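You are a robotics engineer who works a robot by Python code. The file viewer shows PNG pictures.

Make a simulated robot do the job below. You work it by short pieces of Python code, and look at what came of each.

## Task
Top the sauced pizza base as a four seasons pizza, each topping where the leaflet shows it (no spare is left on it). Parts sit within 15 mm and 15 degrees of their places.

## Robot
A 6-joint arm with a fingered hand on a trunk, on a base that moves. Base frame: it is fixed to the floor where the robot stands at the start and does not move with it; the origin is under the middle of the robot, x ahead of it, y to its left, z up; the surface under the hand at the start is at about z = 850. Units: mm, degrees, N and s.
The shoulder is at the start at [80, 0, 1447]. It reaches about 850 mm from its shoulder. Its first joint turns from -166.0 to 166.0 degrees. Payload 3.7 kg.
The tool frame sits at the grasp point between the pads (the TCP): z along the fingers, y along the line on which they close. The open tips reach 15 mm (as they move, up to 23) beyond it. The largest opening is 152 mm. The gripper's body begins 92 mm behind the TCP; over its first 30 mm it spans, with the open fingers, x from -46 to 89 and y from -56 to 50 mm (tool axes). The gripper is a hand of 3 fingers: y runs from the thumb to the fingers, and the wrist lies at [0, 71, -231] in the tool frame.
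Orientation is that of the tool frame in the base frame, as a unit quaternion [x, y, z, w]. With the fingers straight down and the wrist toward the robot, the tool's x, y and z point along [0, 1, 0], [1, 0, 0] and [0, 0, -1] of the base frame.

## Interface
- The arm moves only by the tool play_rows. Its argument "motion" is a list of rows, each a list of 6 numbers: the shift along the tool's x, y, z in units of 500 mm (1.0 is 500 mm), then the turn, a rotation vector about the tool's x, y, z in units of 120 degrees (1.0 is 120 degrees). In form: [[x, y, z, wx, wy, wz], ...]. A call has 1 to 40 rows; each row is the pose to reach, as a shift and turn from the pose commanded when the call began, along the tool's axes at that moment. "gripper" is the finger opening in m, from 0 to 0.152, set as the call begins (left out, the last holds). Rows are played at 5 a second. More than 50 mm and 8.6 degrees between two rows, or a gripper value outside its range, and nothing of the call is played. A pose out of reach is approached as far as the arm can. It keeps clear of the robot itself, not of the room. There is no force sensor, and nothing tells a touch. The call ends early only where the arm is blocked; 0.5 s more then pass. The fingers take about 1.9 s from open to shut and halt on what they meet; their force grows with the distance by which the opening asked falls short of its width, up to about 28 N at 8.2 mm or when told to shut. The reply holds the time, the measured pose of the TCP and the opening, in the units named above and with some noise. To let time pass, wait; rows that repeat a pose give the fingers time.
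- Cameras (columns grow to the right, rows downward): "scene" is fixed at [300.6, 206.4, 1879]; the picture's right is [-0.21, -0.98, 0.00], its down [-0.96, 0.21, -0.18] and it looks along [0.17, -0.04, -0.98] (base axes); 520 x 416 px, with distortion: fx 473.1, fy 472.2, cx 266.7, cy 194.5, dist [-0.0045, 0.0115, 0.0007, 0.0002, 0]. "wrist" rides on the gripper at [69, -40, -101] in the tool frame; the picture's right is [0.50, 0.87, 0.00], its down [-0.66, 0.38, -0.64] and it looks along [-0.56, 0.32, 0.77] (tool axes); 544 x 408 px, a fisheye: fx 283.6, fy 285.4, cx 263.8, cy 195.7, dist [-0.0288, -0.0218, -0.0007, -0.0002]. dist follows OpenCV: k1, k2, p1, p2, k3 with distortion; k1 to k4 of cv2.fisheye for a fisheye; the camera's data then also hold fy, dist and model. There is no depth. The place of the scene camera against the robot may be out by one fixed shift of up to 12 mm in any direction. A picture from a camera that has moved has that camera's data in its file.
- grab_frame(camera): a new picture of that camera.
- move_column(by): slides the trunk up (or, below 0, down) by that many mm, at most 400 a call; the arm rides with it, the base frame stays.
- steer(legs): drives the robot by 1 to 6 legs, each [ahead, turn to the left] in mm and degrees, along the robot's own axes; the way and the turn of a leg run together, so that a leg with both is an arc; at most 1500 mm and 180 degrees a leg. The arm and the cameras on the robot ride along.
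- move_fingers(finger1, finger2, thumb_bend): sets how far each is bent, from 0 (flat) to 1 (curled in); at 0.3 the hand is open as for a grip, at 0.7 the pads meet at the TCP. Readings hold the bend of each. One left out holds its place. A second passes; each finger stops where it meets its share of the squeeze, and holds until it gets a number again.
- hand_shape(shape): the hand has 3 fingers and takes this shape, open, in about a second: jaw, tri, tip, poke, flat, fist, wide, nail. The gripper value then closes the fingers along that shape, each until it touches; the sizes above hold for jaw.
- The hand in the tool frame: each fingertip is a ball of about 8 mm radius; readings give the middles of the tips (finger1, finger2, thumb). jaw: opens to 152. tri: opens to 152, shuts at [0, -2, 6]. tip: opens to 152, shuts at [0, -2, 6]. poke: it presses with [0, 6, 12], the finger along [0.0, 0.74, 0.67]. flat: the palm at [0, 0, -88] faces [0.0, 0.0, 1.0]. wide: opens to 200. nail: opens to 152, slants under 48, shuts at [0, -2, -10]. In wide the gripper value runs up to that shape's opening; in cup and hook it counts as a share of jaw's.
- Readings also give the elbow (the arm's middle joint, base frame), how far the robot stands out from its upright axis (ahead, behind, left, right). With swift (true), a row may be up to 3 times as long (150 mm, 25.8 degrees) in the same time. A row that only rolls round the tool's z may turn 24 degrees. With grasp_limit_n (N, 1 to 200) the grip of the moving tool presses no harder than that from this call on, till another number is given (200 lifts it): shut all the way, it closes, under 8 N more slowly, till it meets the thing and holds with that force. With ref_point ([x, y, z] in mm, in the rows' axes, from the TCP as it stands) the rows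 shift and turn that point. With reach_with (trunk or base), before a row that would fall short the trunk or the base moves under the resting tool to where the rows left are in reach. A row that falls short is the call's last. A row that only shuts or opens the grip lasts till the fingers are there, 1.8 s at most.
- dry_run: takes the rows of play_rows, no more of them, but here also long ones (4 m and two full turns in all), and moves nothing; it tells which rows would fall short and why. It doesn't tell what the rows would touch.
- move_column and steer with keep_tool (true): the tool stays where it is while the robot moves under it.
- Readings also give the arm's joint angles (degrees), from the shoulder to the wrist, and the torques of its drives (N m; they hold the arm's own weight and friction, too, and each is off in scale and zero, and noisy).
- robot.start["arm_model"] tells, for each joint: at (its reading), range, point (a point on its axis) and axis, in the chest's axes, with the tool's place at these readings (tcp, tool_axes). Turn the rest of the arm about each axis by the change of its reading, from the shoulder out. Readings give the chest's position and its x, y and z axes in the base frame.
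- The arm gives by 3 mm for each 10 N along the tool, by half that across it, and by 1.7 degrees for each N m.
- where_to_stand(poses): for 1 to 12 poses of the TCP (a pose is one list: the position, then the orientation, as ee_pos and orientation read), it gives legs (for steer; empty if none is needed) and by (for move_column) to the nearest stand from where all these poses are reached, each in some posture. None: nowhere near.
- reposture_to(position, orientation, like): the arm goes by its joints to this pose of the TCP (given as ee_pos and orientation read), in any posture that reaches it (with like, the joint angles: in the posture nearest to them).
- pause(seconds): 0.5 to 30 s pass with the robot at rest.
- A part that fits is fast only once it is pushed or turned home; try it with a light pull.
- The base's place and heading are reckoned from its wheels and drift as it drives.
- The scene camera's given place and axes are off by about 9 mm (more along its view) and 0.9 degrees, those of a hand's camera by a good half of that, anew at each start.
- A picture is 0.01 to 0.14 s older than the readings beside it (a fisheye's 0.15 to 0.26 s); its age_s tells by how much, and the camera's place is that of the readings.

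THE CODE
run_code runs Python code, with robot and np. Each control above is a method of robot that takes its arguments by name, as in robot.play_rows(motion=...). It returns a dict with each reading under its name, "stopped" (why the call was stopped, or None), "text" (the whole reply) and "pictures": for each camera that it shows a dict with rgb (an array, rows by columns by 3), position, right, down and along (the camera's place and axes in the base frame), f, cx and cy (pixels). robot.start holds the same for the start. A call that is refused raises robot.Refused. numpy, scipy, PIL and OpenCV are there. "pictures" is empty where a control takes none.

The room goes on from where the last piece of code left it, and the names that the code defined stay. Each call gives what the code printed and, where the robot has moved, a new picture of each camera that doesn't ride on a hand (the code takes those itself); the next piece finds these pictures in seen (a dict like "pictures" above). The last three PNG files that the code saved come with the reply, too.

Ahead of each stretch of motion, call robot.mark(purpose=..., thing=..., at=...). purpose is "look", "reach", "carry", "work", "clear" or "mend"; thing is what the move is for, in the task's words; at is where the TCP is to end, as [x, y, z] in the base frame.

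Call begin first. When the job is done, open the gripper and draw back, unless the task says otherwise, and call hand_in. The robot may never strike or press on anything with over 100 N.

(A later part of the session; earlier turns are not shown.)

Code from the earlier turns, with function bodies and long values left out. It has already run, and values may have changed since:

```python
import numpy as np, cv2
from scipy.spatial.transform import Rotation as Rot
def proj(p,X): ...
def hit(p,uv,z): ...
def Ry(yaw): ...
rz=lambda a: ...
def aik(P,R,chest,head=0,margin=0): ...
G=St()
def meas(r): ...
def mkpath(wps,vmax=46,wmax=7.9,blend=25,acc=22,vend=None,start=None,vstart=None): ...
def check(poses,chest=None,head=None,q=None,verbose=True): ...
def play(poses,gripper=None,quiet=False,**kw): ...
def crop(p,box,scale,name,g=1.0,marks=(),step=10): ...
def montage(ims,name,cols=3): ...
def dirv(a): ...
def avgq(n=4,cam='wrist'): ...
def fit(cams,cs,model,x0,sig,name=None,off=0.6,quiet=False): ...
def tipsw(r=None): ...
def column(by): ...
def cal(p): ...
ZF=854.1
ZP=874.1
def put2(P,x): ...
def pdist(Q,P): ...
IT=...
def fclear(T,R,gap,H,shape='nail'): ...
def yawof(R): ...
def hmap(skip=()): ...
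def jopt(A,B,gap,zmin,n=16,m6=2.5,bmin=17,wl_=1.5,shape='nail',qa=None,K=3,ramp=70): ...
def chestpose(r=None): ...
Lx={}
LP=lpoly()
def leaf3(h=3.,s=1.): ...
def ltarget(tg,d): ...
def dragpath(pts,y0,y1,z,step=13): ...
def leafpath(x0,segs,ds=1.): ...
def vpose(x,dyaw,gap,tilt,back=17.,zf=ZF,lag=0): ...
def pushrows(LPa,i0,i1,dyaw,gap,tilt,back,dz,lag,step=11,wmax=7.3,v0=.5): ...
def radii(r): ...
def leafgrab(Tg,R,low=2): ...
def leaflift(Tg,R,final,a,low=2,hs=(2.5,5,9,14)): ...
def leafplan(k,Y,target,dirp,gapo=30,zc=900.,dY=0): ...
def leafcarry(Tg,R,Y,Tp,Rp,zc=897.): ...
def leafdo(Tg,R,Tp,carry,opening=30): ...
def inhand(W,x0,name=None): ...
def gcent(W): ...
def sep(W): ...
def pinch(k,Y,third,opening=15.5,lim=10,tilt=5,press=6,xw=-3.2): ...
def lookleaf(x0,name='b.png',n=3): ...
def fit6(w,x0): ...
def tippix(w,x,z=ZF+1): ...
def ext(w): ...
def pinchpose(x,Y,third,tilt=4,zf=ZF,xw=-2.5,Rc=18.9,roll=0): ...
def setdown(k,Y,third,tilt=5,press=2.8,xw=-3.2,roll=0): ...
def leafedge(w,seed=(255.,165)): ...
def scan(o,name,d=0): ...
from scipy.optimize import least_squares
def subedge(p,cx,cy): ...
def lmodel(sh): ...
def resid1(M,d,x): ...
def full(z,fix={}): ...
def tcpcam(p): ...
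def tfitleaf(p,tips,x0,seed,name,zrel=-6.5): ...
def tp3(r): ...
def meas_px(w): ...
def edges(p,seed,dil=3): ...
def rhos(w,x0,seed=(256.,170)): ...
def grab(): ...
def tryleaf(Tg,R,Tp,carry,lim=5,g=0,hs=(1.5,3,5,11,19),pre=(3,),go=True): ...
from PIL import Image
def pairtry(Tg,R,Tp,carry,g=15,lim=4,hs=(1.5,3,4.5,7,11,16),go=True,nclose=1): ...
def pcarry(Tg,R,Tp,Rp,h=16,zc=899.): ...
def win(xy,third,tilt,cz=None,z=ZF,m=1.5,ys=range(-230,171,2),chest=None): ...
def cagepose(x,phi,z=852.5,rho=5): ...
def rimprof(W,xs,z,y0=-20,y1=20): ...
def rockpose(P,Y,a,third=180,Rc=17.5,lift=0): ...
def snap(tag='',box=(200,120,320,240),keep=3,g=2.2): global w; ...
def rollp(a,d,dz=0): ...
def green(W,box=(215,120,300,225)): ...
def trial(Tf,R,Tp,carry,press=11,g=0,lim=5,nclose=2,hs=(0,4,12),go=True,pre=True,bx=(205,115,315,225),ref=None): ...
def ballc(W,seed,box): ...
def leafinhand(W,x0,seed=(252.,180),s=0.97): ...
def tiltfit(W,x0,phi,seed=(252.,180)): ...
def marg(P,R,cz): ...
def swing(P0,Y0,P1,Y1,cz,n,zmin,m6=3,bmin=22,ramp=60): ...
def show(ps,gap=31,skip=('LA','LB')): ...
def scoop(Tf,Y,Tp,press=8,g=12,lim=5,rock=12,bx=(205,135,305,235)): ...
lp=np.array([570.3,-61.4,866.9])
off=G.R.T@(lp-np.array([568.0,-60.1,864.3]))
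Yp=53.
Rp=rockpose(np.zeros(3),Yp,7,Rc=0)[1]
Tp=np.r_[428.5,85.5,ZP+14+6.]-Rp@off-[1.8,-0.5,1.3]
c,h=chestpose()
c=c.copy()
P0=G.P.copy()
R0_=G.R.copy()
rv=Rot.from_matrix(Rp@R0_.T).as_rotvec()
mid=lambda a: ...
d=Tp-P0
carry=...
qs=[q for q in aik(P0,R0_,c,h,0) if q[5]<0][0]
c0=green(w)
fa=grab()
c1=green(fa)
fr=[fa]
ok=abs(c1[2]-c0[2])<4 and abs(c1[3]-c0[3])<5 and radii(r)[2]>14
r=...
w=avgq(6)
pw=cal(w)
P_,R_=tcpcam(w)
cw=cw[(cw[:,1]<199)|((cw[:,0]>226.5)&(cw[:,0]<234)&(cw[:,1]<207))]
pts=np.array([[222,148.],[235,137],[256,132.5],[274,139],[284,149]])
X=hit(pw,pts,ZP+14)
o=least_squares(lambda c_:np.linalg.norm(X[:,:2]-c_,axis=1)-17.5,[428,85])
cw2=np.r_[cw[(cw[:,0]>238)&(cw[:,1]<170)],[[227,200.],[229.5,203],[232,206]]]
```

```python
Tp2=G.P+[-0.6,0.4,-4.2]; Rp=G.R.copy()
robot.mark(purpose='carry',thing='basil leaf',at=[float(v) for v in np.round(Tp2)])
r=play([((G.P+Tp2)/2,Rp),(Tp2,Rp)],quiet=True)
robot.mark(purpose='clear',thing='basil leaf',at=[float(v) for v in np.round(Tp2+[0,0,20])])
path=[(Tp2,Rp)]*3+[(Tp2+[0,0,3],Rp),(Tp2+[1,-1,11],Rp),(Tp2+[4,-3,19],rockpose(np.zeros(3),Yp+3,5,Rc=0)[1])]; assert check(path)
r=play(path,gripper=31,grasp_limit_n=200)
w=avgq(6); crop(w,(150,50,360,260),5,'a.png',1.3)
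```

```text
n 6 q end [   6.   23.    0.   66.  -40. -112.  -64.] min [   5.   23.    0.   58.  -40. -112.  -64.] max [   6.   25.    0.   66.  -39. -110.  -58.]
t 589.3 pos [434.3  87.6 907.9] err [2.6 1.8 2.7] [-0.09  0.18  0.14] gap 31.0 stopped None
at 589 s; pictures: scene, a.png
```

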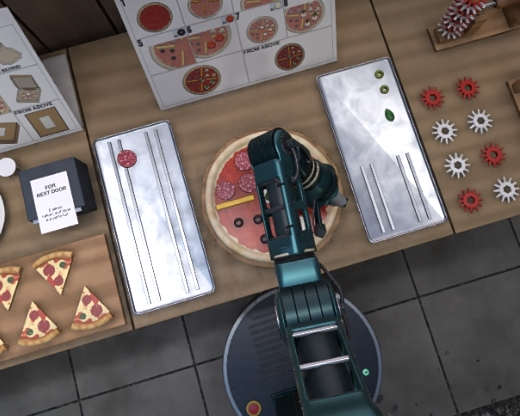

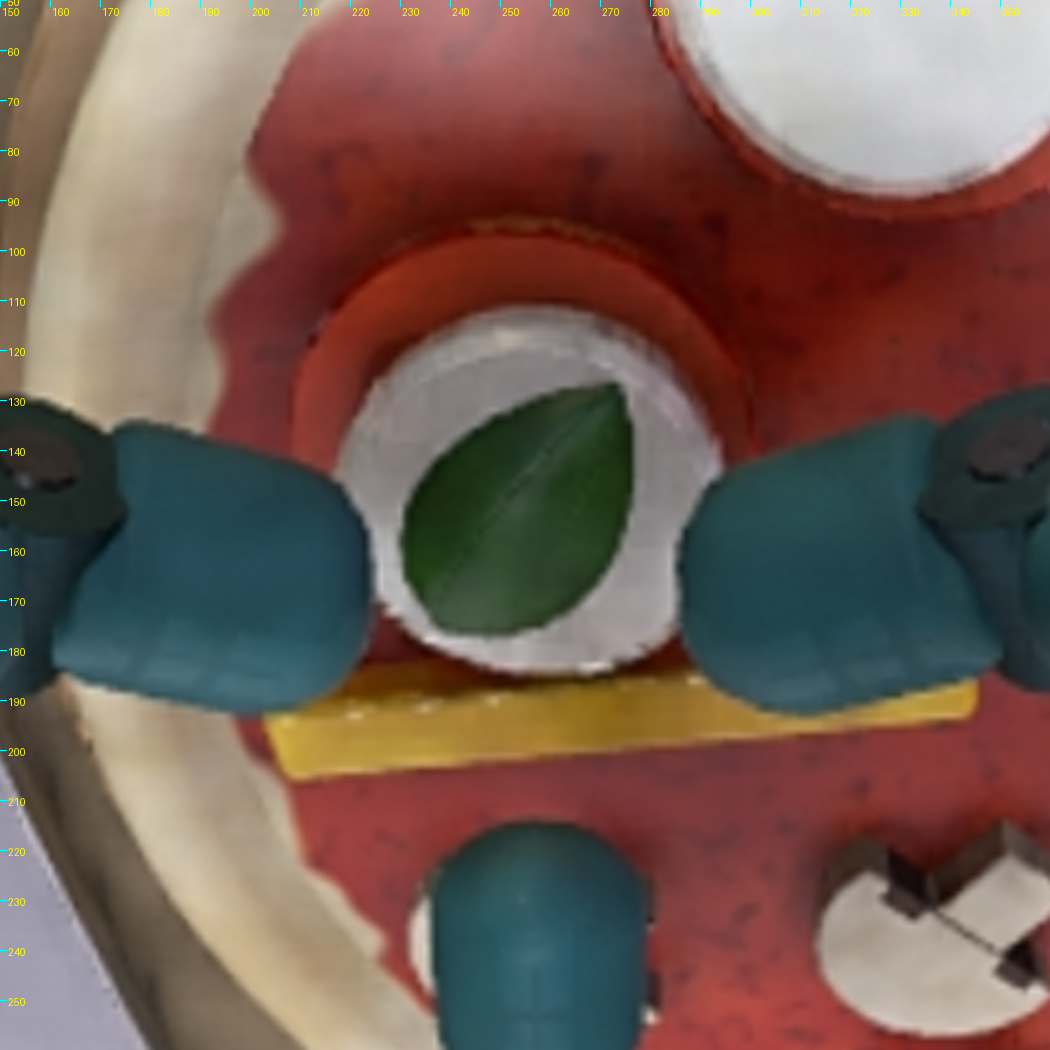

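```python
pw=cal(w); cw=leafedge(w,(253.,152)); cw=cw[np.linalg.norm(cw-[253,152],axis=1)<36]
x=fit([pw],[cw],leaf3,[429,86,ZP+14.6,140,0,0,3,.97],[5,5,.5,35,2,2,.3,.001],None,off=1.); IT['LA2']=(LP,x[[0,1,3]].copy(),ZP+18.5)
S=avgq(6,'scene'); ps_=cal(S); sd=proj(ps_,np.r_[Lx['LB'][:2],ZF+2]); print('scene LB',sd.round(1),green.__name__); crop(S,(sd[0]-20,sd[1]-20,sd[0]+20,sd[1]+20),14,'b.png',1.0,marks=[proj(ps_,np.c_[put2(LP,np.array(Lx['LB'],float)),np.full(len(LP),ZF+1)])])
xB=np.array(Lx['LB'],float); TB,RB=cagepose(xB,91,rho=5.5); YB=xB[2]+91; DZ=207.
ps=jopt((G.P,G.R),(TB+[0,0,16+DZ],RB),31,905,n=11,m6=2.5,bmin=22,ramp=150); print(check(ps)); show(ps)
```

```text
fit [ 4.312e+02  8.480e+01  8.890e+02  1.419e+02  8.000e-01 -1.400e+00
  3.000e+00  1.000e+00] med res 0.52 n 192
scene LB [389.8 115.2] green
n 11 q end [  30.   53.    0.   47.  -31.  -75. -127.] min [   8.   24.    0.   47.  -44. -110. -127.] max [ 30.  53.   0.  67. -31. -75. -70.]
True
[447.  67. 919.] yaw 59 tilt 4 step 28 3.3 clear 28
[461.  48. 934.] yaw 63 tilt 4 step 28 3.4 clear 44
[475.  28. 949.] yaw 66 tilt 4 step 28 3.7 clear 68
[490.   8. 963.] yaw 70 tilt 3 step 28 4.1 clear 82
[504. -11. 979.] yaw 75 tilt 3 step 29 4.3 clear 99
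[518. -31. 994.] yaw 79 tilt 2 step 29 4.5 clear 99
[ 531.  -51. 1010.] yaw 84 tilt 2 step 29 4.6 clear 99
[ 544.  -71. 1027.] yaw 89 tilt 1 step 29 4.9 clear 99
[ 557.  -91. 1043.] yaw 94 tilt 1 step 29 5.2 clear 99
[ 570. -111. 1059.] yaw 99 tilt 0 step 29 5.4 clear 99
[ 583. -131. 1076.] yaw 104 tilt 0 step 29 5.4 clear 99
at 589 s; pictures: b.png
```

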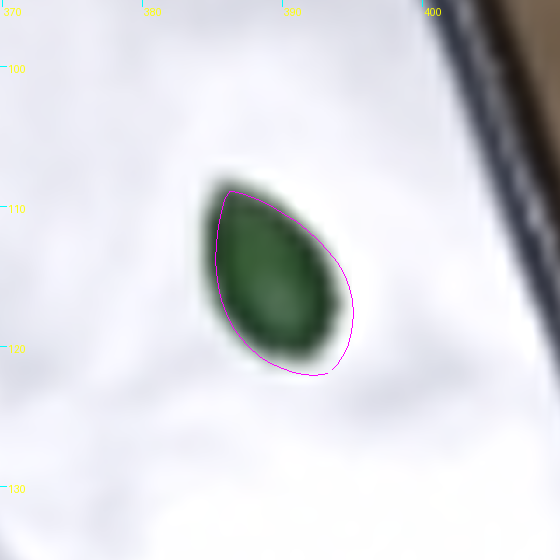

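```python
robot.mark(purpose='reach',thing='basil leaf',at=[float(v) for v in np.round(TB)])
r=play(ps); r=column(-DZ); print(r['joint angles'],G.P.round(1))
ims=[]; snap('over',keep=1,box=(190,100,330,240)); x,P_,R_=leafinhand(w,xB,seed=(255.,160)); print(x.round(1),P_.round(1),G.P.round(1),r['ee_pos'])
```

```text
t 592.0 pos [ 584.4 -131.3 1077.4] err [ 1.8 -0.2  1.9] [ 0.33  0.16 -0.23] gap 31.0 stopped None
column t 594.9 chest [-23.9, 157.9, 1265.8] err [2.2 0.9 2.6] None
[29.5, 54.0, 0.0, 45.7, -31.4, -74.8, -126.6] [ 582.6 -131.1  870. ]
over t 594.9 tcp [ 585.6 -130.1  873.3] cmdz 870.0 rad [22.7 24.  24. ] tz [-10.6  -9.8 -10.5] J2 18.99
[ 585.6 -131.9   13.7] [ 585.6 -130.1  873.3] [ 582.6 -131.1  870. ] [584.8, -130.2, 872.6]
at 595 s; pictures: scene, a.png
```

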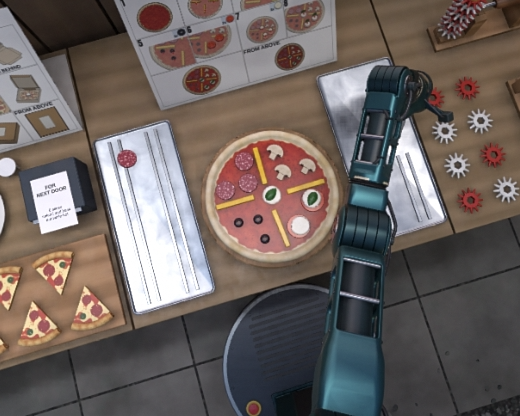

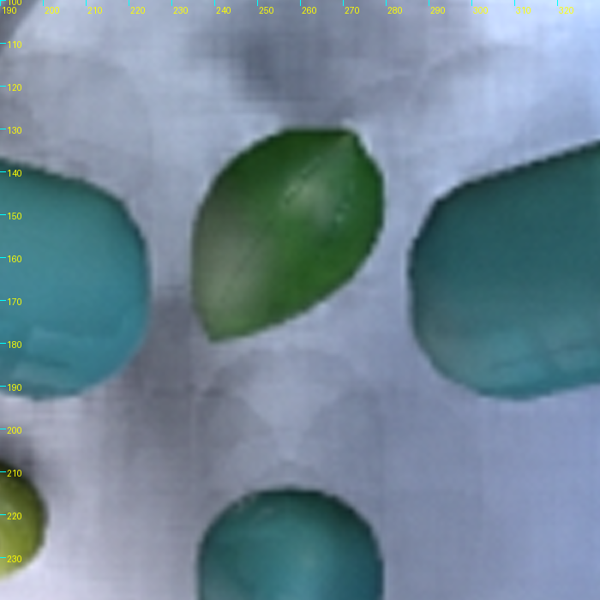

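```python
Lx['LB']=x.copy(); Y=x[2]+91.5; R=Ry(Y); Tf=np.array([579.8,-130.4,852.5]); Tg=Tf-[0,0,12]; bx=(205,135,305,235); ims=[]
H=hmap(skip=('LA','LB')); print(fclear(Tf+[3,0,0],R,31,H)[0].round(1))
down=[(np.r_[Tf[:2]+.4*(G.P-Tf)[:2],860.],R),(Tf-[0,0,1],R),(Tf-[0,0,7],R),(Tg,R)]; assert check(down)
robot.mark(purpose='reach',thing='basil leaf',at=[float(v) for v in np.round(Tf)])
r=play(down); snap('down',bx)
x,P_,R_=leafinhand(w,Lx['LB']); t=np.array([P_+R_@q for q in np.array(G.last['fingertips'])]); print(x.round(1),pdist(t[:,:2],put2(LP*.97,x))[0].round(1),t[:,2].round(1),r['joint torques'])
```

```text
[ 0.1  0.1 -0.8]
n 4 q end [  30.   52.    0.   43.  -32.  -70. -125.] min [  30.   52.    0.   43.  -32.  -73. -127.] max [  30.   52.    0.   47.  -31.  -70. -125.]
t 596.1 pos [ 583.5 -129.8  852. ] err [ 3.7  0.6 11.5] [-0.42 -0.29 -0.01] gap 32.3 stopped None
down t 596.1 tcp [ 582.5 -128.7  852. ] cmdz 840.5 rad [23.7 24.3 22.4] tz [-11.1 -10.8 -10.6] J2 12.01
[ 585.8 -131.3   13.8] [13.8 13.1  9.2] [862.9 862.7 862.8] [0.09, 12.01, 2.9, 3.15, 0.1, -0.3, 0.02]
at 596 s; pictures: scene, a.png
```

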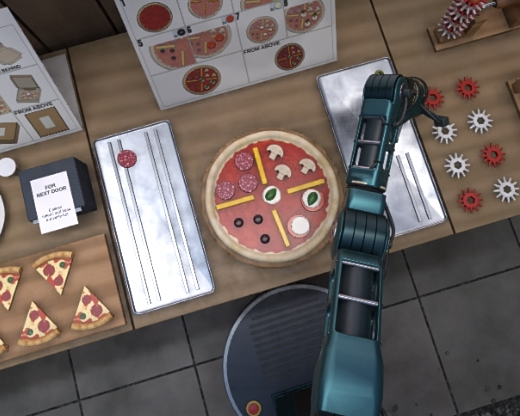

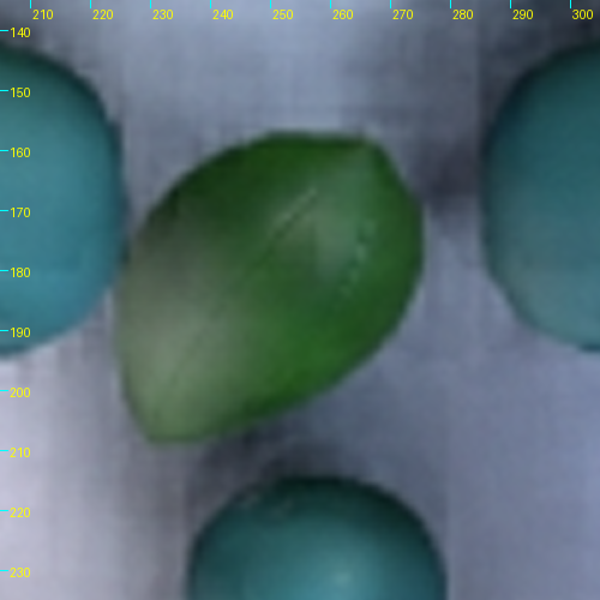

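```python
Tp,Rp=cagepose(np.r_[379.5,124,140.],91,z=ZP+14.5,rho=5.5)
rk=[rockpose(Tg,Y,3*k,Rc=16.3,lift=.5*k) for k in (1,2,3,4)]; Pr,Rr=rk[-1]; up=[(Pr+[0,0,h],Rr) for h in (2,4,6,8,11,16)]; assert check(rk+up)
fr=[]; rs=[]
rs.append(play([(Tg,R)]*7,gripper=12,grasp_limit_n=5,quiet=True)); fr.append(grab())
robot.mark(purpose='work',thing='basil leaf',at=[float(v) for v in np.round(Pr)])
rs.append(play(rk,quiet=True)); fr.append(grab()); c0,c1=green(fr[0]),green(fr[1])
half=radii(rs[-1])[2]>15 and c1[2]>c0[2]-5; ok=False
if half:
    robot.mark(purpose='carry',thing='basil leaf',at=[float(v) for v in np.round(Tp)])
    rs.append(play(up,quiet=True)); fr.append(grab()); c2=green(fr[2]); ok=c2[2]>c1[2]-6 and c2[3]>c1[3]-6 and radii(rs[-1])[2]>14.5
for r in rs: print(r['time'],r['ee_pos'],radii(r).round(1),np.array(r['fingertips'])[:,2],r['finger_gap'],r['joint torques'][1],r['stopped'])
print([green(f).round(1) for f in fr],half,ok); montage([crop(f,bx,6,None,2.2) for f in fr],'a.png',len(fr))
```

```text
n 10 q end [  26.   45.    0.   57.  -43.  -71. -123.] min [  26.   45.    0.   45.  -43.  -71. -124.] max [  29.   50.    0.   57.  -35.  -69. -121.]
597.6 [582.6, -130.7, 849.8] [14.2 14.  15.3] [-11.2 -11.8 -11. ] 17.7 12.72 None
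598.8 [582.7, -131.2, 853.1] [14.2 14.6 15.3] [-11.2 -10.3 -11. ] 17.1 12.86 None
600.4 [580.3, -129.5, 861.7] [14.9 14.6 15.3] [-11.4 -10.3 -11. ] 16.1 18.8 None
[array([ 251.3,  188.5,  166. ,  207. , 1356. ]), array([ 251.3,  187.5,  165. ,  206. , 1331. ]), array([ 251.4,  186.9,  164. ,  206. , 1346. ])] True True
at 600 s; pictures: scene, a.png
```

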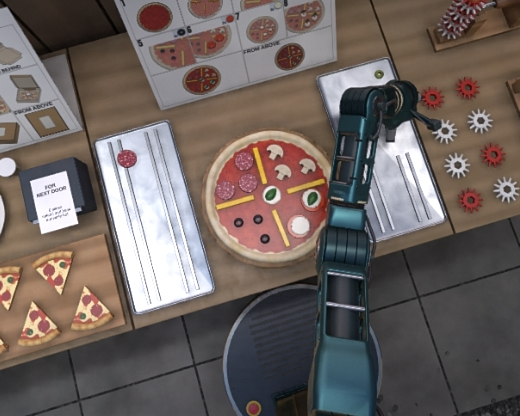

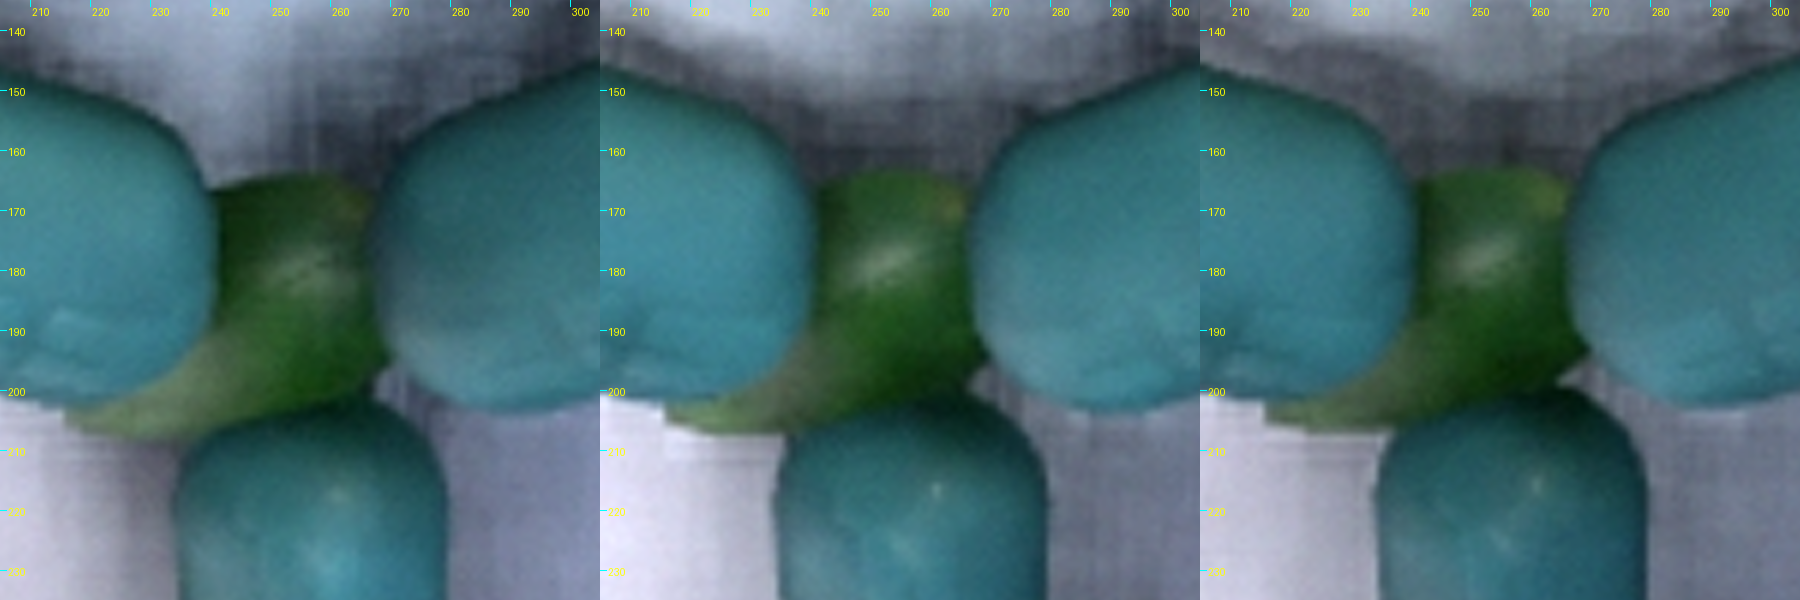

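```python
w=avgq(6); pw=cal(w); P_,R_=tcpcam(w); cw=leafedge(w,(253.,182)); cw=cw[np.linalg.norm(cw-[248,186],axis=1)<42]; print(len(cw))
for a in (0,-6,-12):
    x=fit([pw],[cw],leaf3,[582,-131,P_[2]+3,-12,0,a,3,.97],[6,6,1,35,4,.01,.3,.001],'c.png',off=.2)
print(P_.round(1),G.P.round(1),Y)
crop(w,(195,125,315,235),8,'a.png',2.0)
```

```text
56
fit [ 585.1 -131.7  865.7   -4.6   -0.9   -0.     3.     1. ] med res 0.34 n 56
fit [ 584.5 -131.7  866.1   -2.9   -1.    -6.     3.     1. ] med res 0.27 n 56
fit [ 583.6 -131.5  866.6   -1.1   -1.3  -12.     3.     1. ] med res 0.37 n 56
[ 580.2 -130.   862.8] [ 579.9 -130.6  860.2] 105.18832106947879
at 600 s; pictures: c.png, a.png
```

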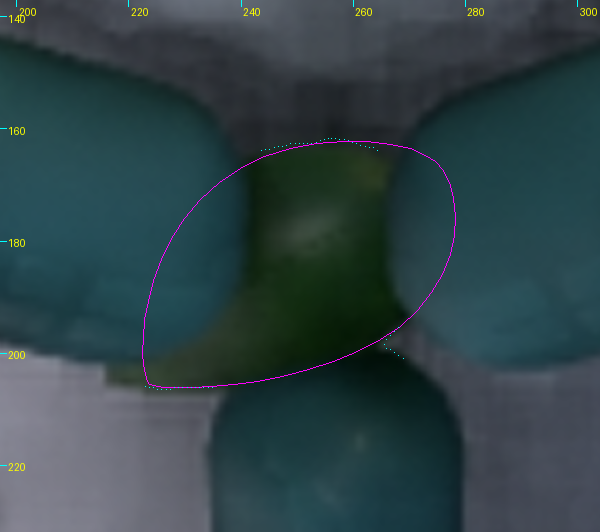

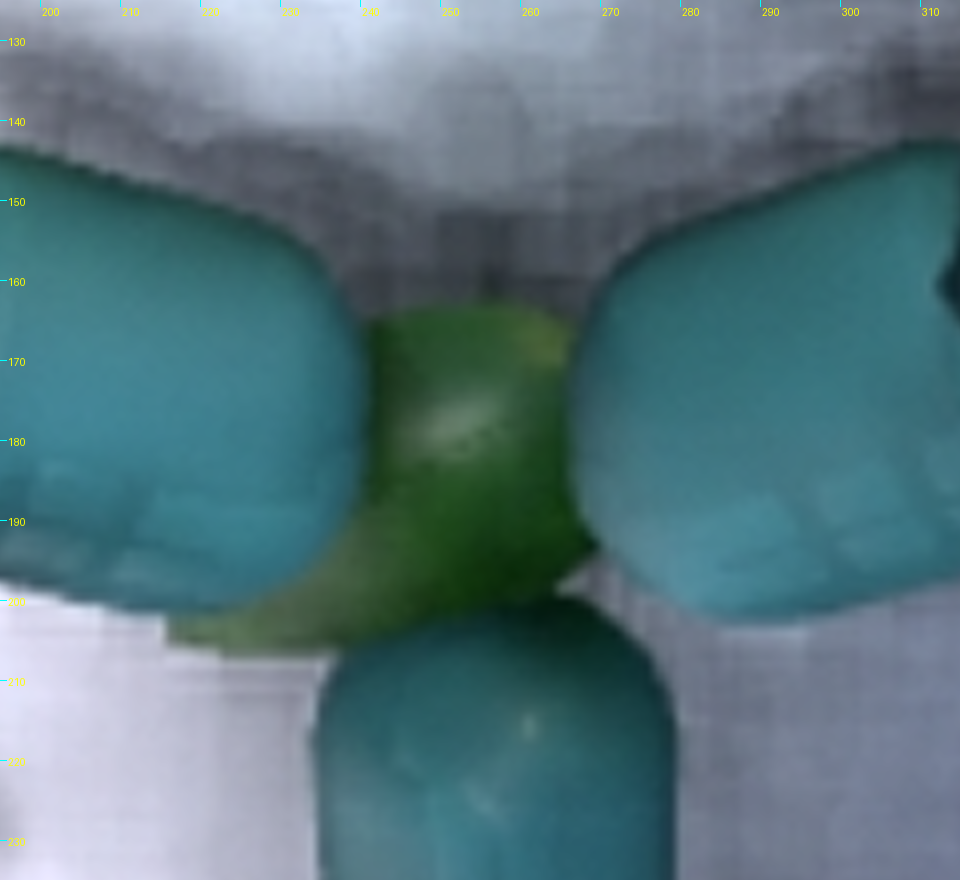

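```python
cw=np.array([[215.6,203.5],[216,204.8],[222,206],[230,206.5],[237,206],[242,165],[248,163.5],[255,162.5],[262,163.5],[266,165.5],[265,198],[269,194.5]])
x=fit([pw],[cw],leaf3,[584,-131,P_[2]+2.8,-12,-5.6,-10.6,3,.97],[6,6,.7,35,2,2,.3,.001],'c.png',off=.1)
offB=G.R.T@(x[:3]-P_); Rl=G.R.T@Rot.from_euler('ZYX',x[3:6],degrees=True).as_matrix(); v=Ry(0)@Rl[:,0]; phi=-np.degrees(np.arctan2(v[1],v[0])); print('phi',phi.round(1),offB.round(1))
Yp=140+phi-360; Rp=Ry(Yp); Tp=np.r_[379.5,124,ZP+14+6.]-Rp@offB-[1.8,0,1.8]; print(Yp,Tp.round(1),[marg(Tp,Rp,cz) for cz in (1400,1440,1470)])
```

```text
fit [ 585.5 -132.2  866.2   -9.3   -7.1   -7.6    3.     1. ] med res 0.3 n 12
phi 115.3 [-4.5 -4.1 -2.6]
-104.67092554397598 [381.  118.8 889.7] ['J6  6 J7 73 b 91', 'J6 13 J7 79 b 83', 'J6 18 J7 83 b 77']
at 600 s; pictures: c.png
```

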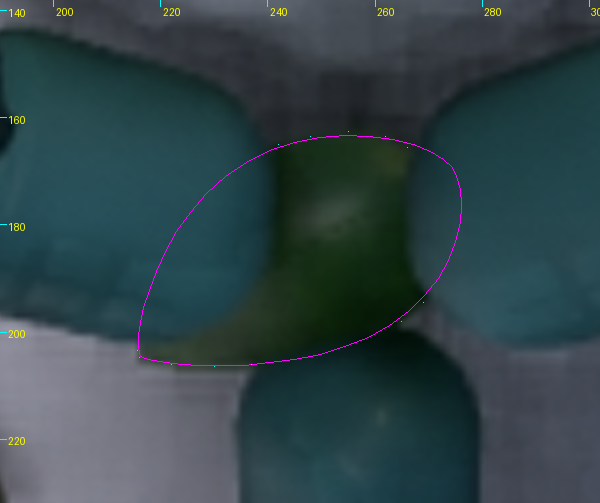

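```python
robot.mark(purpose='carry',thing='basil leaf',at=[float(v) for v in np.round(Tp)])
c0=green(w); r=column(200.); fa=grab(); print(radii(r).round(1),np.array(r['fingertips'])[:,2],c0.round(1),green(fa).round(1))
ps=jopt((G.P,G.R),(Tp+[0,0,9],Rp),14,904,n=27,m6=3,bmin=22,ramp=120); ps=ps+[(Tp+[0,0,3],Rp),(Tp,Rp)]; print(check(ps)); show(ps,14)
crop(fa,(195,125,315,235),6,'a.png',1.6)
```

```text
column t 603.3 chest [-22.9, 159.5, 1464.9] err [ 0.3 -1.1  2.4] None
[14.9 14.6 15.3] [-11.4 -10.3 -11. ] [ 251.3  186.9  164.   206.  1336. ] [ 244.4  193.1  166.   222.6 1572. ]
n 29 q end [ 26.   5.   0.  91.  40. -99.  89.] min [  23.    5.    0.   35.  -43. -112. -116.] max [ 28.  47.   0.  93.  40. -77.  90.]
True
[ 572. -118. 1050.] yaw 97 tilt 9 step 18 9.1 clear 99
[ 564. -107. 1041.] yaw 88 tilt 8 step 16 9.0 clear 99
[ 558.  -97. 1033.] yaw 80 tilt 7 step 14 8.8 clear 99
[ 552.  -89. 1024.] yaw 71 tilt 7 step 14 8.5 clear 99
[ 547.  -80. 1015.] yaw 63 tilt 7 step 13 8.2 clear 99
[ 543.  -73. 1006.] yaw 55 tilt 7 step 13 7.8 clear 99
[538. -65. 996.] yaw 48 tilt 7 step 13 7.5 clear 99
[534. -57. 985.] yaw 40 tilt 7 step 14 7.4 clear 99
[529. -49. 974.] yaw 33 tilt 7 step 14 7.3 clear 99
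[524. -41. 964.] yaw 26 tilt 7 step 15 7.5 clear 99
[519. -32. 953.] yaw 18 tilt 8 step 15 7.7 clear 97
[515. -23. 942.] yaw 10 tilt 8 step 14 8.0 clear 84
[512. -14. 933.] yaw 2 tilt 9 step 14 8.3 clear 74
[508.  -5. 924.] yaw -7 tilt 10 step 13 8.5 clear 63
[505.   4. 917.] yaw -15 tilt 11 step 12 8.6 clear 52
[502.  12. 911.] yaw -24 tilt 12 step 11 8.6 clear 30
[498.  20. 908.] yaw -32 tilt 13 step 10 8.4 clear 22
[492.  29. 906.] yaw -40 tilt 14 step 11 8.0 clear 19
[483.  38. 906.] yaw -48 tilt 14 step 12 7.7 clear 23
[473.  47. 907.] yaw -55 tilt 14 step 13 7.4 clear 17
[462.  56. 908.] yaw -62 tilt 14 step 15 7.2 clear 16
[449.  65. 908.] yaw -69 tilt 13 step 16 7.1 clear 15
[435.  75. 908.] yaw -76 tilt 11 step 17 7.2 clear 15
[422.  85. 907.] yaw -83 tilt 9 step 17 7.3 clear 16
[408.  95. 904.] yaw -90 tilt 7 step 17 7.5 clear 15
[394. 106. 901.] yaw -98 tilt 3 step 18 7.7 clear 15
[381. 119. 899.] yaw -105 tilt 0 step 18 7.9 clear 12
[381. 119. 893.] yaw -105 tilt 0 step 6 0.0 clear 6
[381. 119. 890.] yaw -105 tilt 0 step 3 0.0 clear 3
at 603 s; pictures: scene, a.png
```

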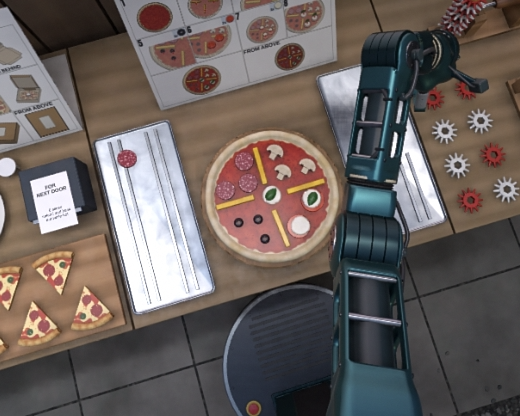

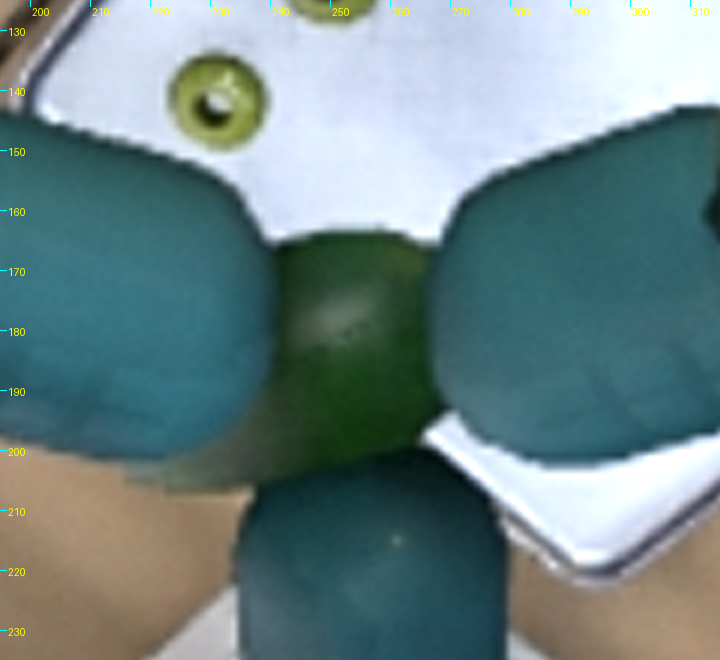

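```python
ps=jopt((G.P,G.R),(Tp+[0,0,9],Rp),14,905,n=30,m6=3,bmin=22,ramp=120); ps=ps+[(Tp+[0,0,3],Rp),(Tp,Rp)]; assert check(ps)
prev=G.R; mx=0
for p,r_ in ps: mx=max(mx,np.degrees(Rot.from_matrix(r_@prev.T).magnitude())); prev=r_
H=hmap(skip=('LA','LB')); cl=[int(fclear(p,r_,14,H)[0].min()) for p,r_ in ps]; print(mx,cl); assert mx<8.55 and min(cl[:-3])>10
robot.mark(purpose='carry',thing='basil leaf',at=[float(v) for v in np.round(Tp)])
r=play(ps); print(radii(r).round(1),np.array(r['fingertips'])[:,2])
w=avgq(6); pw=cal(w); P_,R_=tcpcam(w); print(P_.round(1),(P_+R_@offB).round(1))
crop(w,(150,70,360,280),5,'a.png',1.3,marks=[proj(pw,np.array([np.r_[np.array([379.5,124])+17.5*dirv(a)[:2],ZP+14] for a in range(0,361,10)]))])
```

```text
n 32 q end [ 26.   5.   0.  91.  40. -99.  89.] min [  23.    5.    0.   35.  -43. -112. -117.] max [ 28.  47.   0.  93.  40. -77.  90.]
8.307473661224682 [99, 99, 99, 99, 99, 99, 99, 99, 99, 99, 99, 99, 87, 78, 67, 59, 42, 28, 22, 20, 25, 19, 18, 16, 17, 16, 18, 15, 14, 12, 6, 3]
t 610.2 pos [380.9 119.3 892.8] err [-0.1  0.5  3.1] [ 0.14  0.21 -0.15] gap 15.9 stopped None
[13.4 14.6 15.3] [-10.5 -10.3 -11. ]
[381.7 120.3 893.4] [378.4 125.5 896. ]
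at 610 s; pictures: scene, a.png
```

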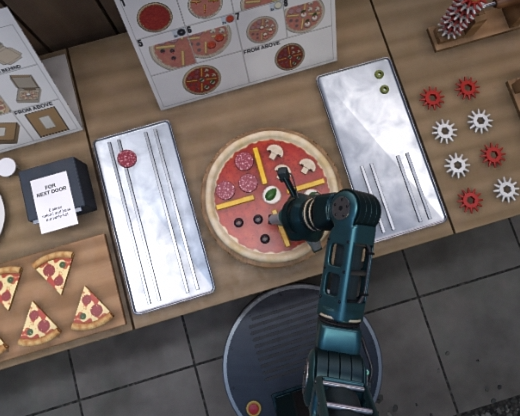

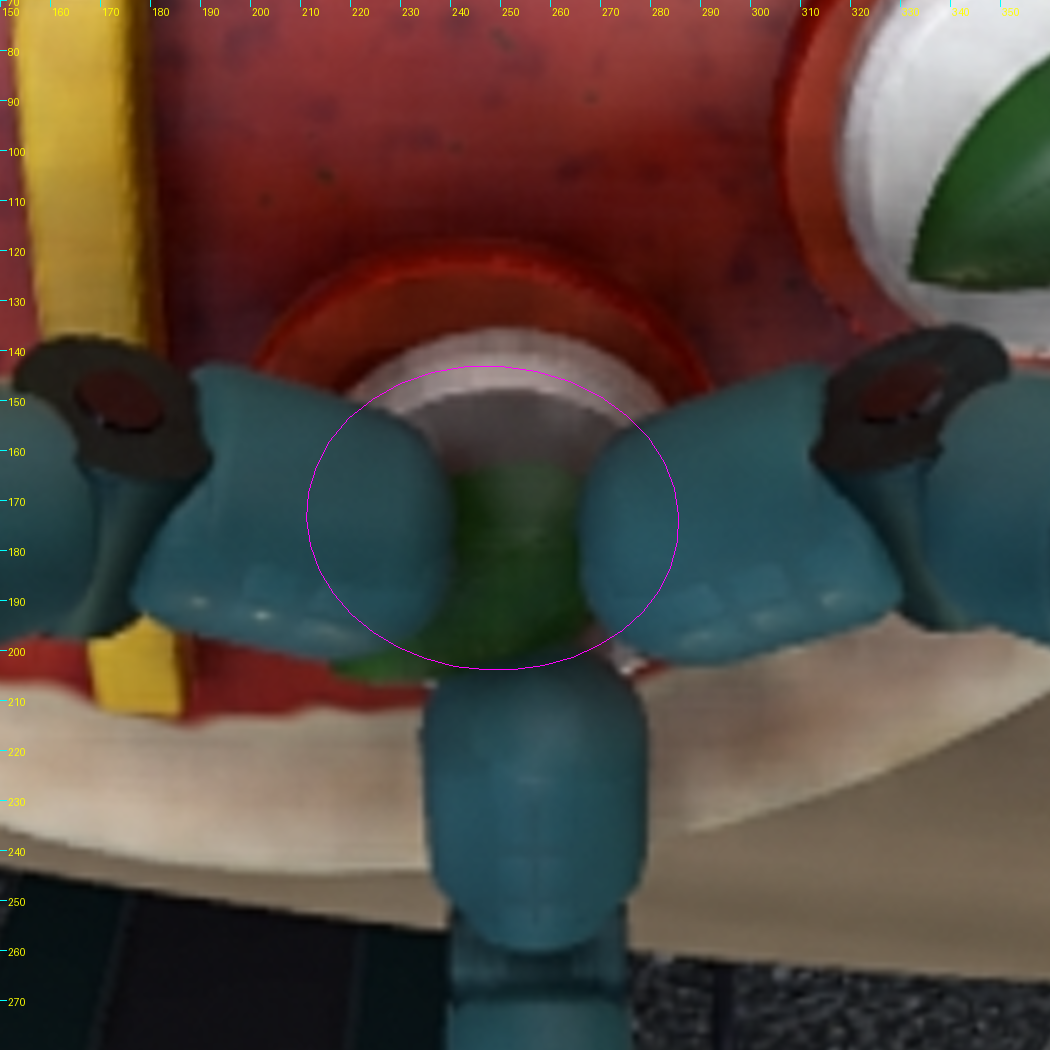

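```python
Tp2=G.P+[0.6,-2.5,-4.8]; Rp=G.R.copy()
robot.mark(purpose='carry',thing='basil leaf',at=[float(v) for v in np.round(Tp2)])
r=play([((G.P+Tp2)/2,Rp),(Tp2,Rp)])
robot.mark(purpose='clear',thing='basil leaf',at=[float(v) for v in np.round(Tp2+[0,0,36])])
path=[(Tp2,Rp)]*3+[(Tp2+[0,0,h],Rp) for h in (3,12,26,36)]; assert check(path)
r=play(path,gripper=33,grasp_limit_n=200)
w=avgq(8); wE=w; pw=cal(w); sd=proj(pw,np.array([379,123,ZP+16])); cw=leafedge(w,tuple(sd)); cw=cw[np.linalg.norm(cw-sd,axis=1)<36]
x=fit([pw],[cw],leaf3,[379,123,ZP+14.6,140,0,0,3,.97],[5,5,.5,35,2,2,.3,.001],'c.png',off=1.); print(x.round(1).tolist())
Image.fromarray(np.clip(w['rgb']*1.3,0,255).astype(np.uint8)).resize((1088,816),Image.LANCZOS).save('a.png')
```

```text
t 610.9 pos [382.4 116.9 887.7] err [0.8 0.6 2.8] [ 0.14  0.21 -0.15] gap 15.9 stopped None
n 7 q end [  27.    5.    0.   97.   41. -104.   93.] min [  27.    5.    0.   90.   40. -104.   88.] max [ 27.   5.   0.  97.  41. -98.  93.]
t 613.4 pos [382.6 119.  922.5] err [1.  2.7 1.6] [ 0.13  0.1  -0.15] gap 32.7 stopped None
Traceback (most recent call last):
  File "code389", line 7, in <module>
    w=avgq(8); wE=w; pw=cal(w); sd=proj(pw,np.array([379,123,ZP+16])); cw=leafedge(w,tuple(sd)); cw=cw[np.linalg.norm(cw-sd,axis=1)<36]
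                                                                          ~~~~~~~~^^^^^^^^^^^^^
  File "code250", line 2, in leafedge
    a=w['rgb'].astype(np.float32); cw=outline(w,'green',np.array(seed),sc=gsc(w),excl=False)
                                      ~~~~~~~^^^^^^^^^^^^^^^^^^^^^^^^^^^^^^^^^^^^^^^^^^^^^^^
  File "code31", line 19, in outline
    c=np.concatenate(out)
ValueError: need at least one array to concatenate
at 613 s; pictures: scene
```

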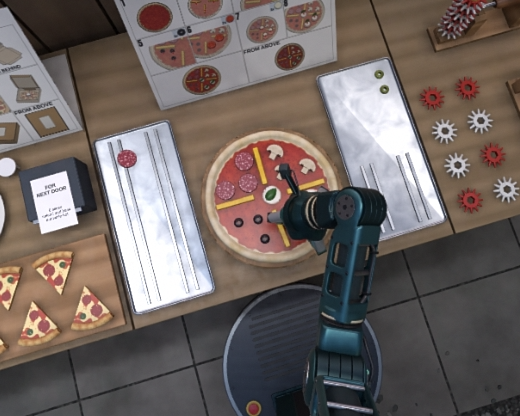

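```python
print(sd); Image.fromarray(np.clip(w['rgb']*1.3,0,255).astype(np.uint8)).resize((1088,816),Image.LANCZOS).save('a.png'); crop(w,(190,70,330,210),7,'b.png',1.5)
```

```text
[249.72474802 146.90316369]
at 613 s; pictures: a.png, b.png
```

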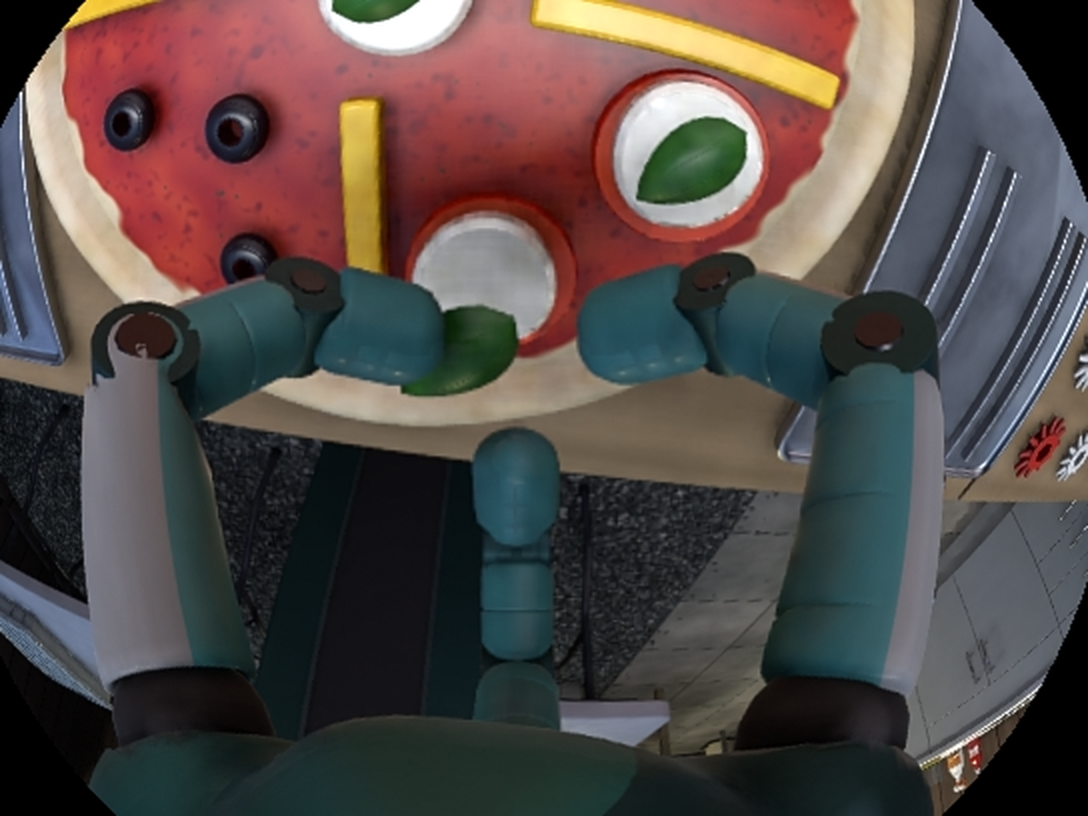

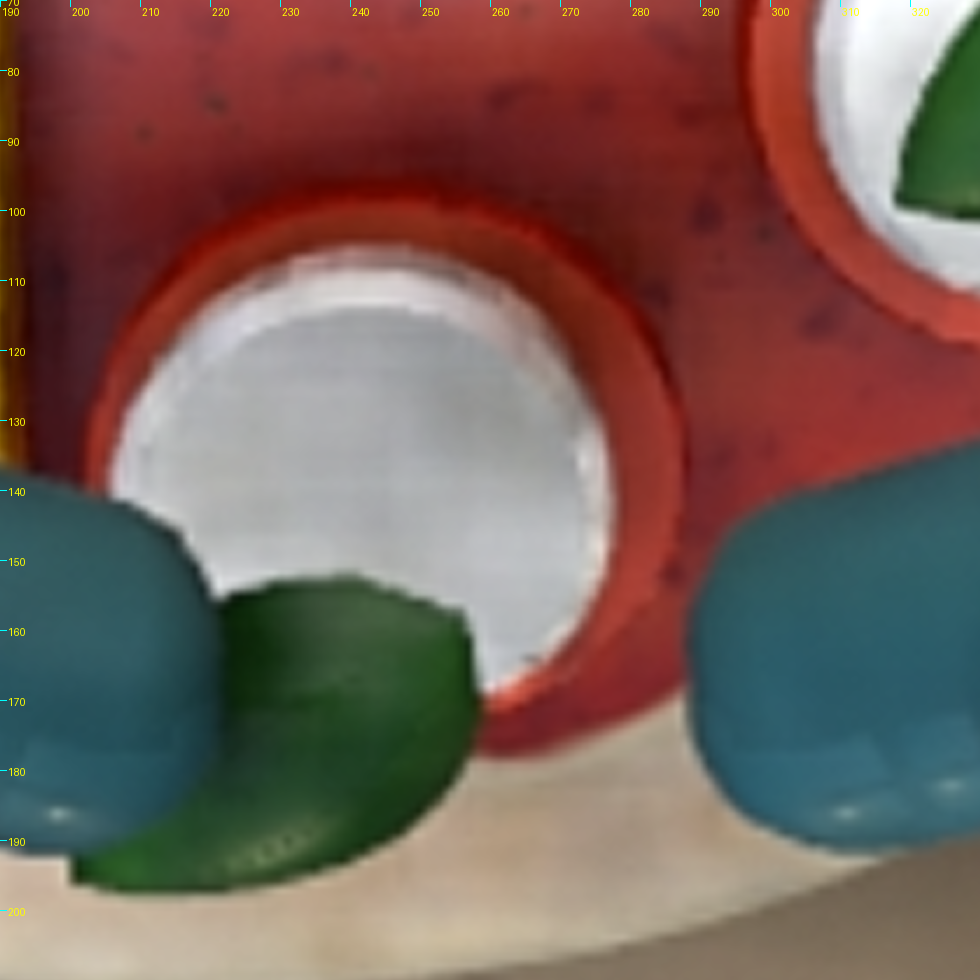

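```python
print(G.last['time'],G.P.round(1),yawof(G.R),G.last['fingertips'])
w=avgq(8); pw=cal(w); P_,R_=tcpcam(w); print(P_.round(1),tipsw().round(1))
cw=np.array([[200,193.],[200.3,196],[208,197.3],[218,197.5],[228,196.5],[238,193.5],[248,188],[255,180],[258.5,171],[257.5,163],[256,157.5],[248,154.5],[240,152],[230,153],[222,155]])
x=fit([pw],[cw],leaf3,[381,130,P_[2]+2.6,140,0,0,3,.97],[8,8,1.,35,10,10,.3,.001],'c.png',off=.1); xs_=x.copy()
print('thumb in leaf frame',(rz(-x[3])@((P_+R_@np.array(G.last['fingertips'][2]))-x[:3])).round(1))
def circ(pts,z,r0,c0):
    X=hit(pw,np.array(pts,float),z); o=least_squares(lambda c_:np.linalg.norm(X[:,:2]-c_[:2],axis=1)-c_[2],[*c0,r0]); return o.x.round(1),np.abs(o.fun).max().round(1)
print('mozz foot',circ([[206,138],[211,122],[224,109],[242,105],[260,110],[272,123],[277,141]],ZP+6.5,20,(379,123)))
print('mozz top',circ([[213,128],[225,117],[242,113.5],[258,118],[269,130],[274,146],[270,159],[262,167]],ZP+14,18,(379,123)))
print('tomato',circ([[202,135],[208,117],[224,102],[245,97],[268,104],[282,119],[287.5,137]],ZP+2,25,(379,123)))
print([ (k,np.round(v[1],1).tolist(),round(v[2]-ZP,1)) for k,v in IT.items()])
crop(w,(180,80,320,220),7,'a.png',1.5)
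```

```text
613.4 [381.6 116.3 920.9] -104.67092554397595 [[20.8, 12.4, -9.7], [-21.3, 12.2, -9.8], [0.1, -23.7, -9.6]]
[381.6 119.  922.7] [[399.6 101.7 932.1]
 [358.9 112.6 932.3]
 [388.8 141.9 932.1]]
fit [ 3.817e+02  1.327e+02  9.254e+02  1.426e+02 -4.000e-01  3.800e+00
  3.000e+00  1.000e+00] med res 0.19 n 15
thumb in leaf frame [  0.7 -11.    6.9]
mozz foot (array([378. , 128.1,  20.5]), np.float64(0.5))
mozz top (array([377.9, 127.9,  18.6]), np.float64(0.6))
tomato (array([376.4, 126.2,  25.3]), np.float64(0.4))
[('sl', [457.5, 248.0, 94.5], 7.0), ('sf', [526.0, 179.5, 4.0], 7.0), ('sr', [460.5, 93.0, 95.0], 7.0), ('sn', [384.0, 163.5, 9.4], 7.0), ('Sa', [606, 466, 0], -8.0), ('G1', [647.0, -133.5, 0.0], -11.5), ('G2', [685, -130, 0], -11.5), ('LB', [584.8, -132.4, 13.4], -15.0), ('LC', [456.2, 170.3, -53.0], 12.5), ('s0', [493.4, 211.2, 0.0], 4.2), ('s1', [543.4, 211.4, 0.0], 4.2), ('s2', [484.7, 261.7, 0.0], 4.2), ('m3', [500.3, 81.6, -41.0], 7.0), ('m1', [497.8, 134.5, -39.0], 7.0), ('m2', [545.6, 143.5, -39.0], 7.0), ('o0', [410.0, 206.6, 0.0], 10.0), ('o1', [411.1, 248.9, 0.0], 10.0), ('o2', [367.5, 199.5, 0.0], 10.0), ('t1', [378.8, 125.2, 0.0], 6.0), ('t0', [428.2, 85.2, 0.0], 6.0), ('z0', [457, 168, 0], 8.0), ('z1', [429.5, 87.0, 0.0], 14.0), ('z2', [380.0, 123.5, 0.0], 14.0), ('LA', [588.0, -57.1, -118.6], -15.0), ('LA2', [431.2, 84.8, 141.9], 18.5)]
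at 613 s; pictures: c.png, a.png
```

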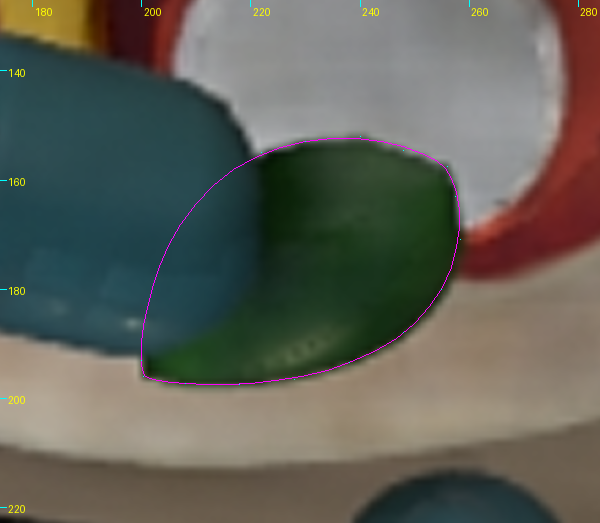

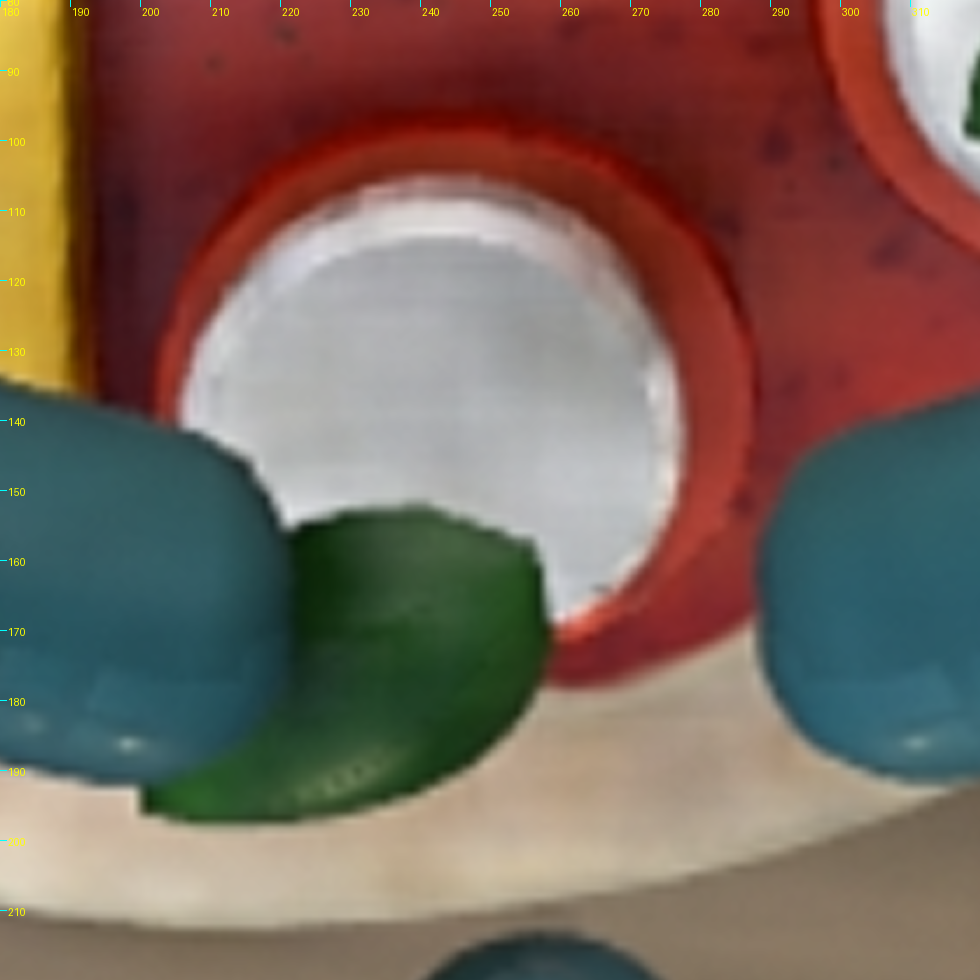

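```python
IT['z2']=(IT['z2'][0],np.array([380.,127.,0]),IT['z2'][2]); IT.pop('LA',None); IT.pop('LB',None)
R=G.R.copy(); Yh=yawof(R); ut=dirv(Yh+180); P0=G.P.copy(); T1=P0+[-6.2,-13,-23]
path=[(P0+a*(T1-P0),R) for a in (.2,.55,.85,1)]; assert check(path); H=hmap(); print([fclear(p,r_,47,H)[0].round(0).tolist() for p,r_ in path])
robot.mark(purpose='mend',thing='basil leaf',at=[float(v) for v in np.round(T1)])
r=play(path,gripper=47); ims=[]; bx=(170,90,310,230); snap('47',bx,g=1.6); print(tipsw().round(1))
r=play([(T1-2*ut,R),(T1-3.5*ut,R)],gripper=54); snap('54',bx,g=1.6); print(tipsw().round(1))
```

```text
n 4 q end [  29.    5.    0.   93.   40. -102.   88.] min [  27.    5.    0.   93.   40. -103.   88.] max [  29.    5.    0.   97.   41. -102.   92.]
[[33.0, 36.0, 30.0], [26.0, 26.0, 22.0], [22.0, 18.0, 15.0], [20.0, 14.0, 12.0]]
t 614.7 pos [376.9 103.  901.6] err [ 1.5 -0.3  3.7] [ 0.14  0.21 -0.15] gap 47.8 stopped None
47 t 614.7 tcp [377.3 104.9 900.8] cmdz 897.9 rad [31.2 31.4 34.1] tz [ -9.8 -10.6 -10.3] J2 9.58
[[398.9  80.7 911.3]
 [346.9  93.8 912.3]
 [385.2 136.1 912. ]]
t 615.9 pos [375.9 100.3 900. ] err [1.3 0.3 2.1] [ 0.14  0.21 -0.15] gap 53.9 stopped None
54 t 615.9 tcp [376.2 100.4 902.1] cmdz 897.9 rad [36.1 35.3 35.1] tz [-6.  -5.9 -4.5] J2 9.29
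[[401.6  75.  905.8]
 [342.2  90.  906. ]
 [384.8 134.2 904.6]]
at 616 s; pictures: scene, a.png
```

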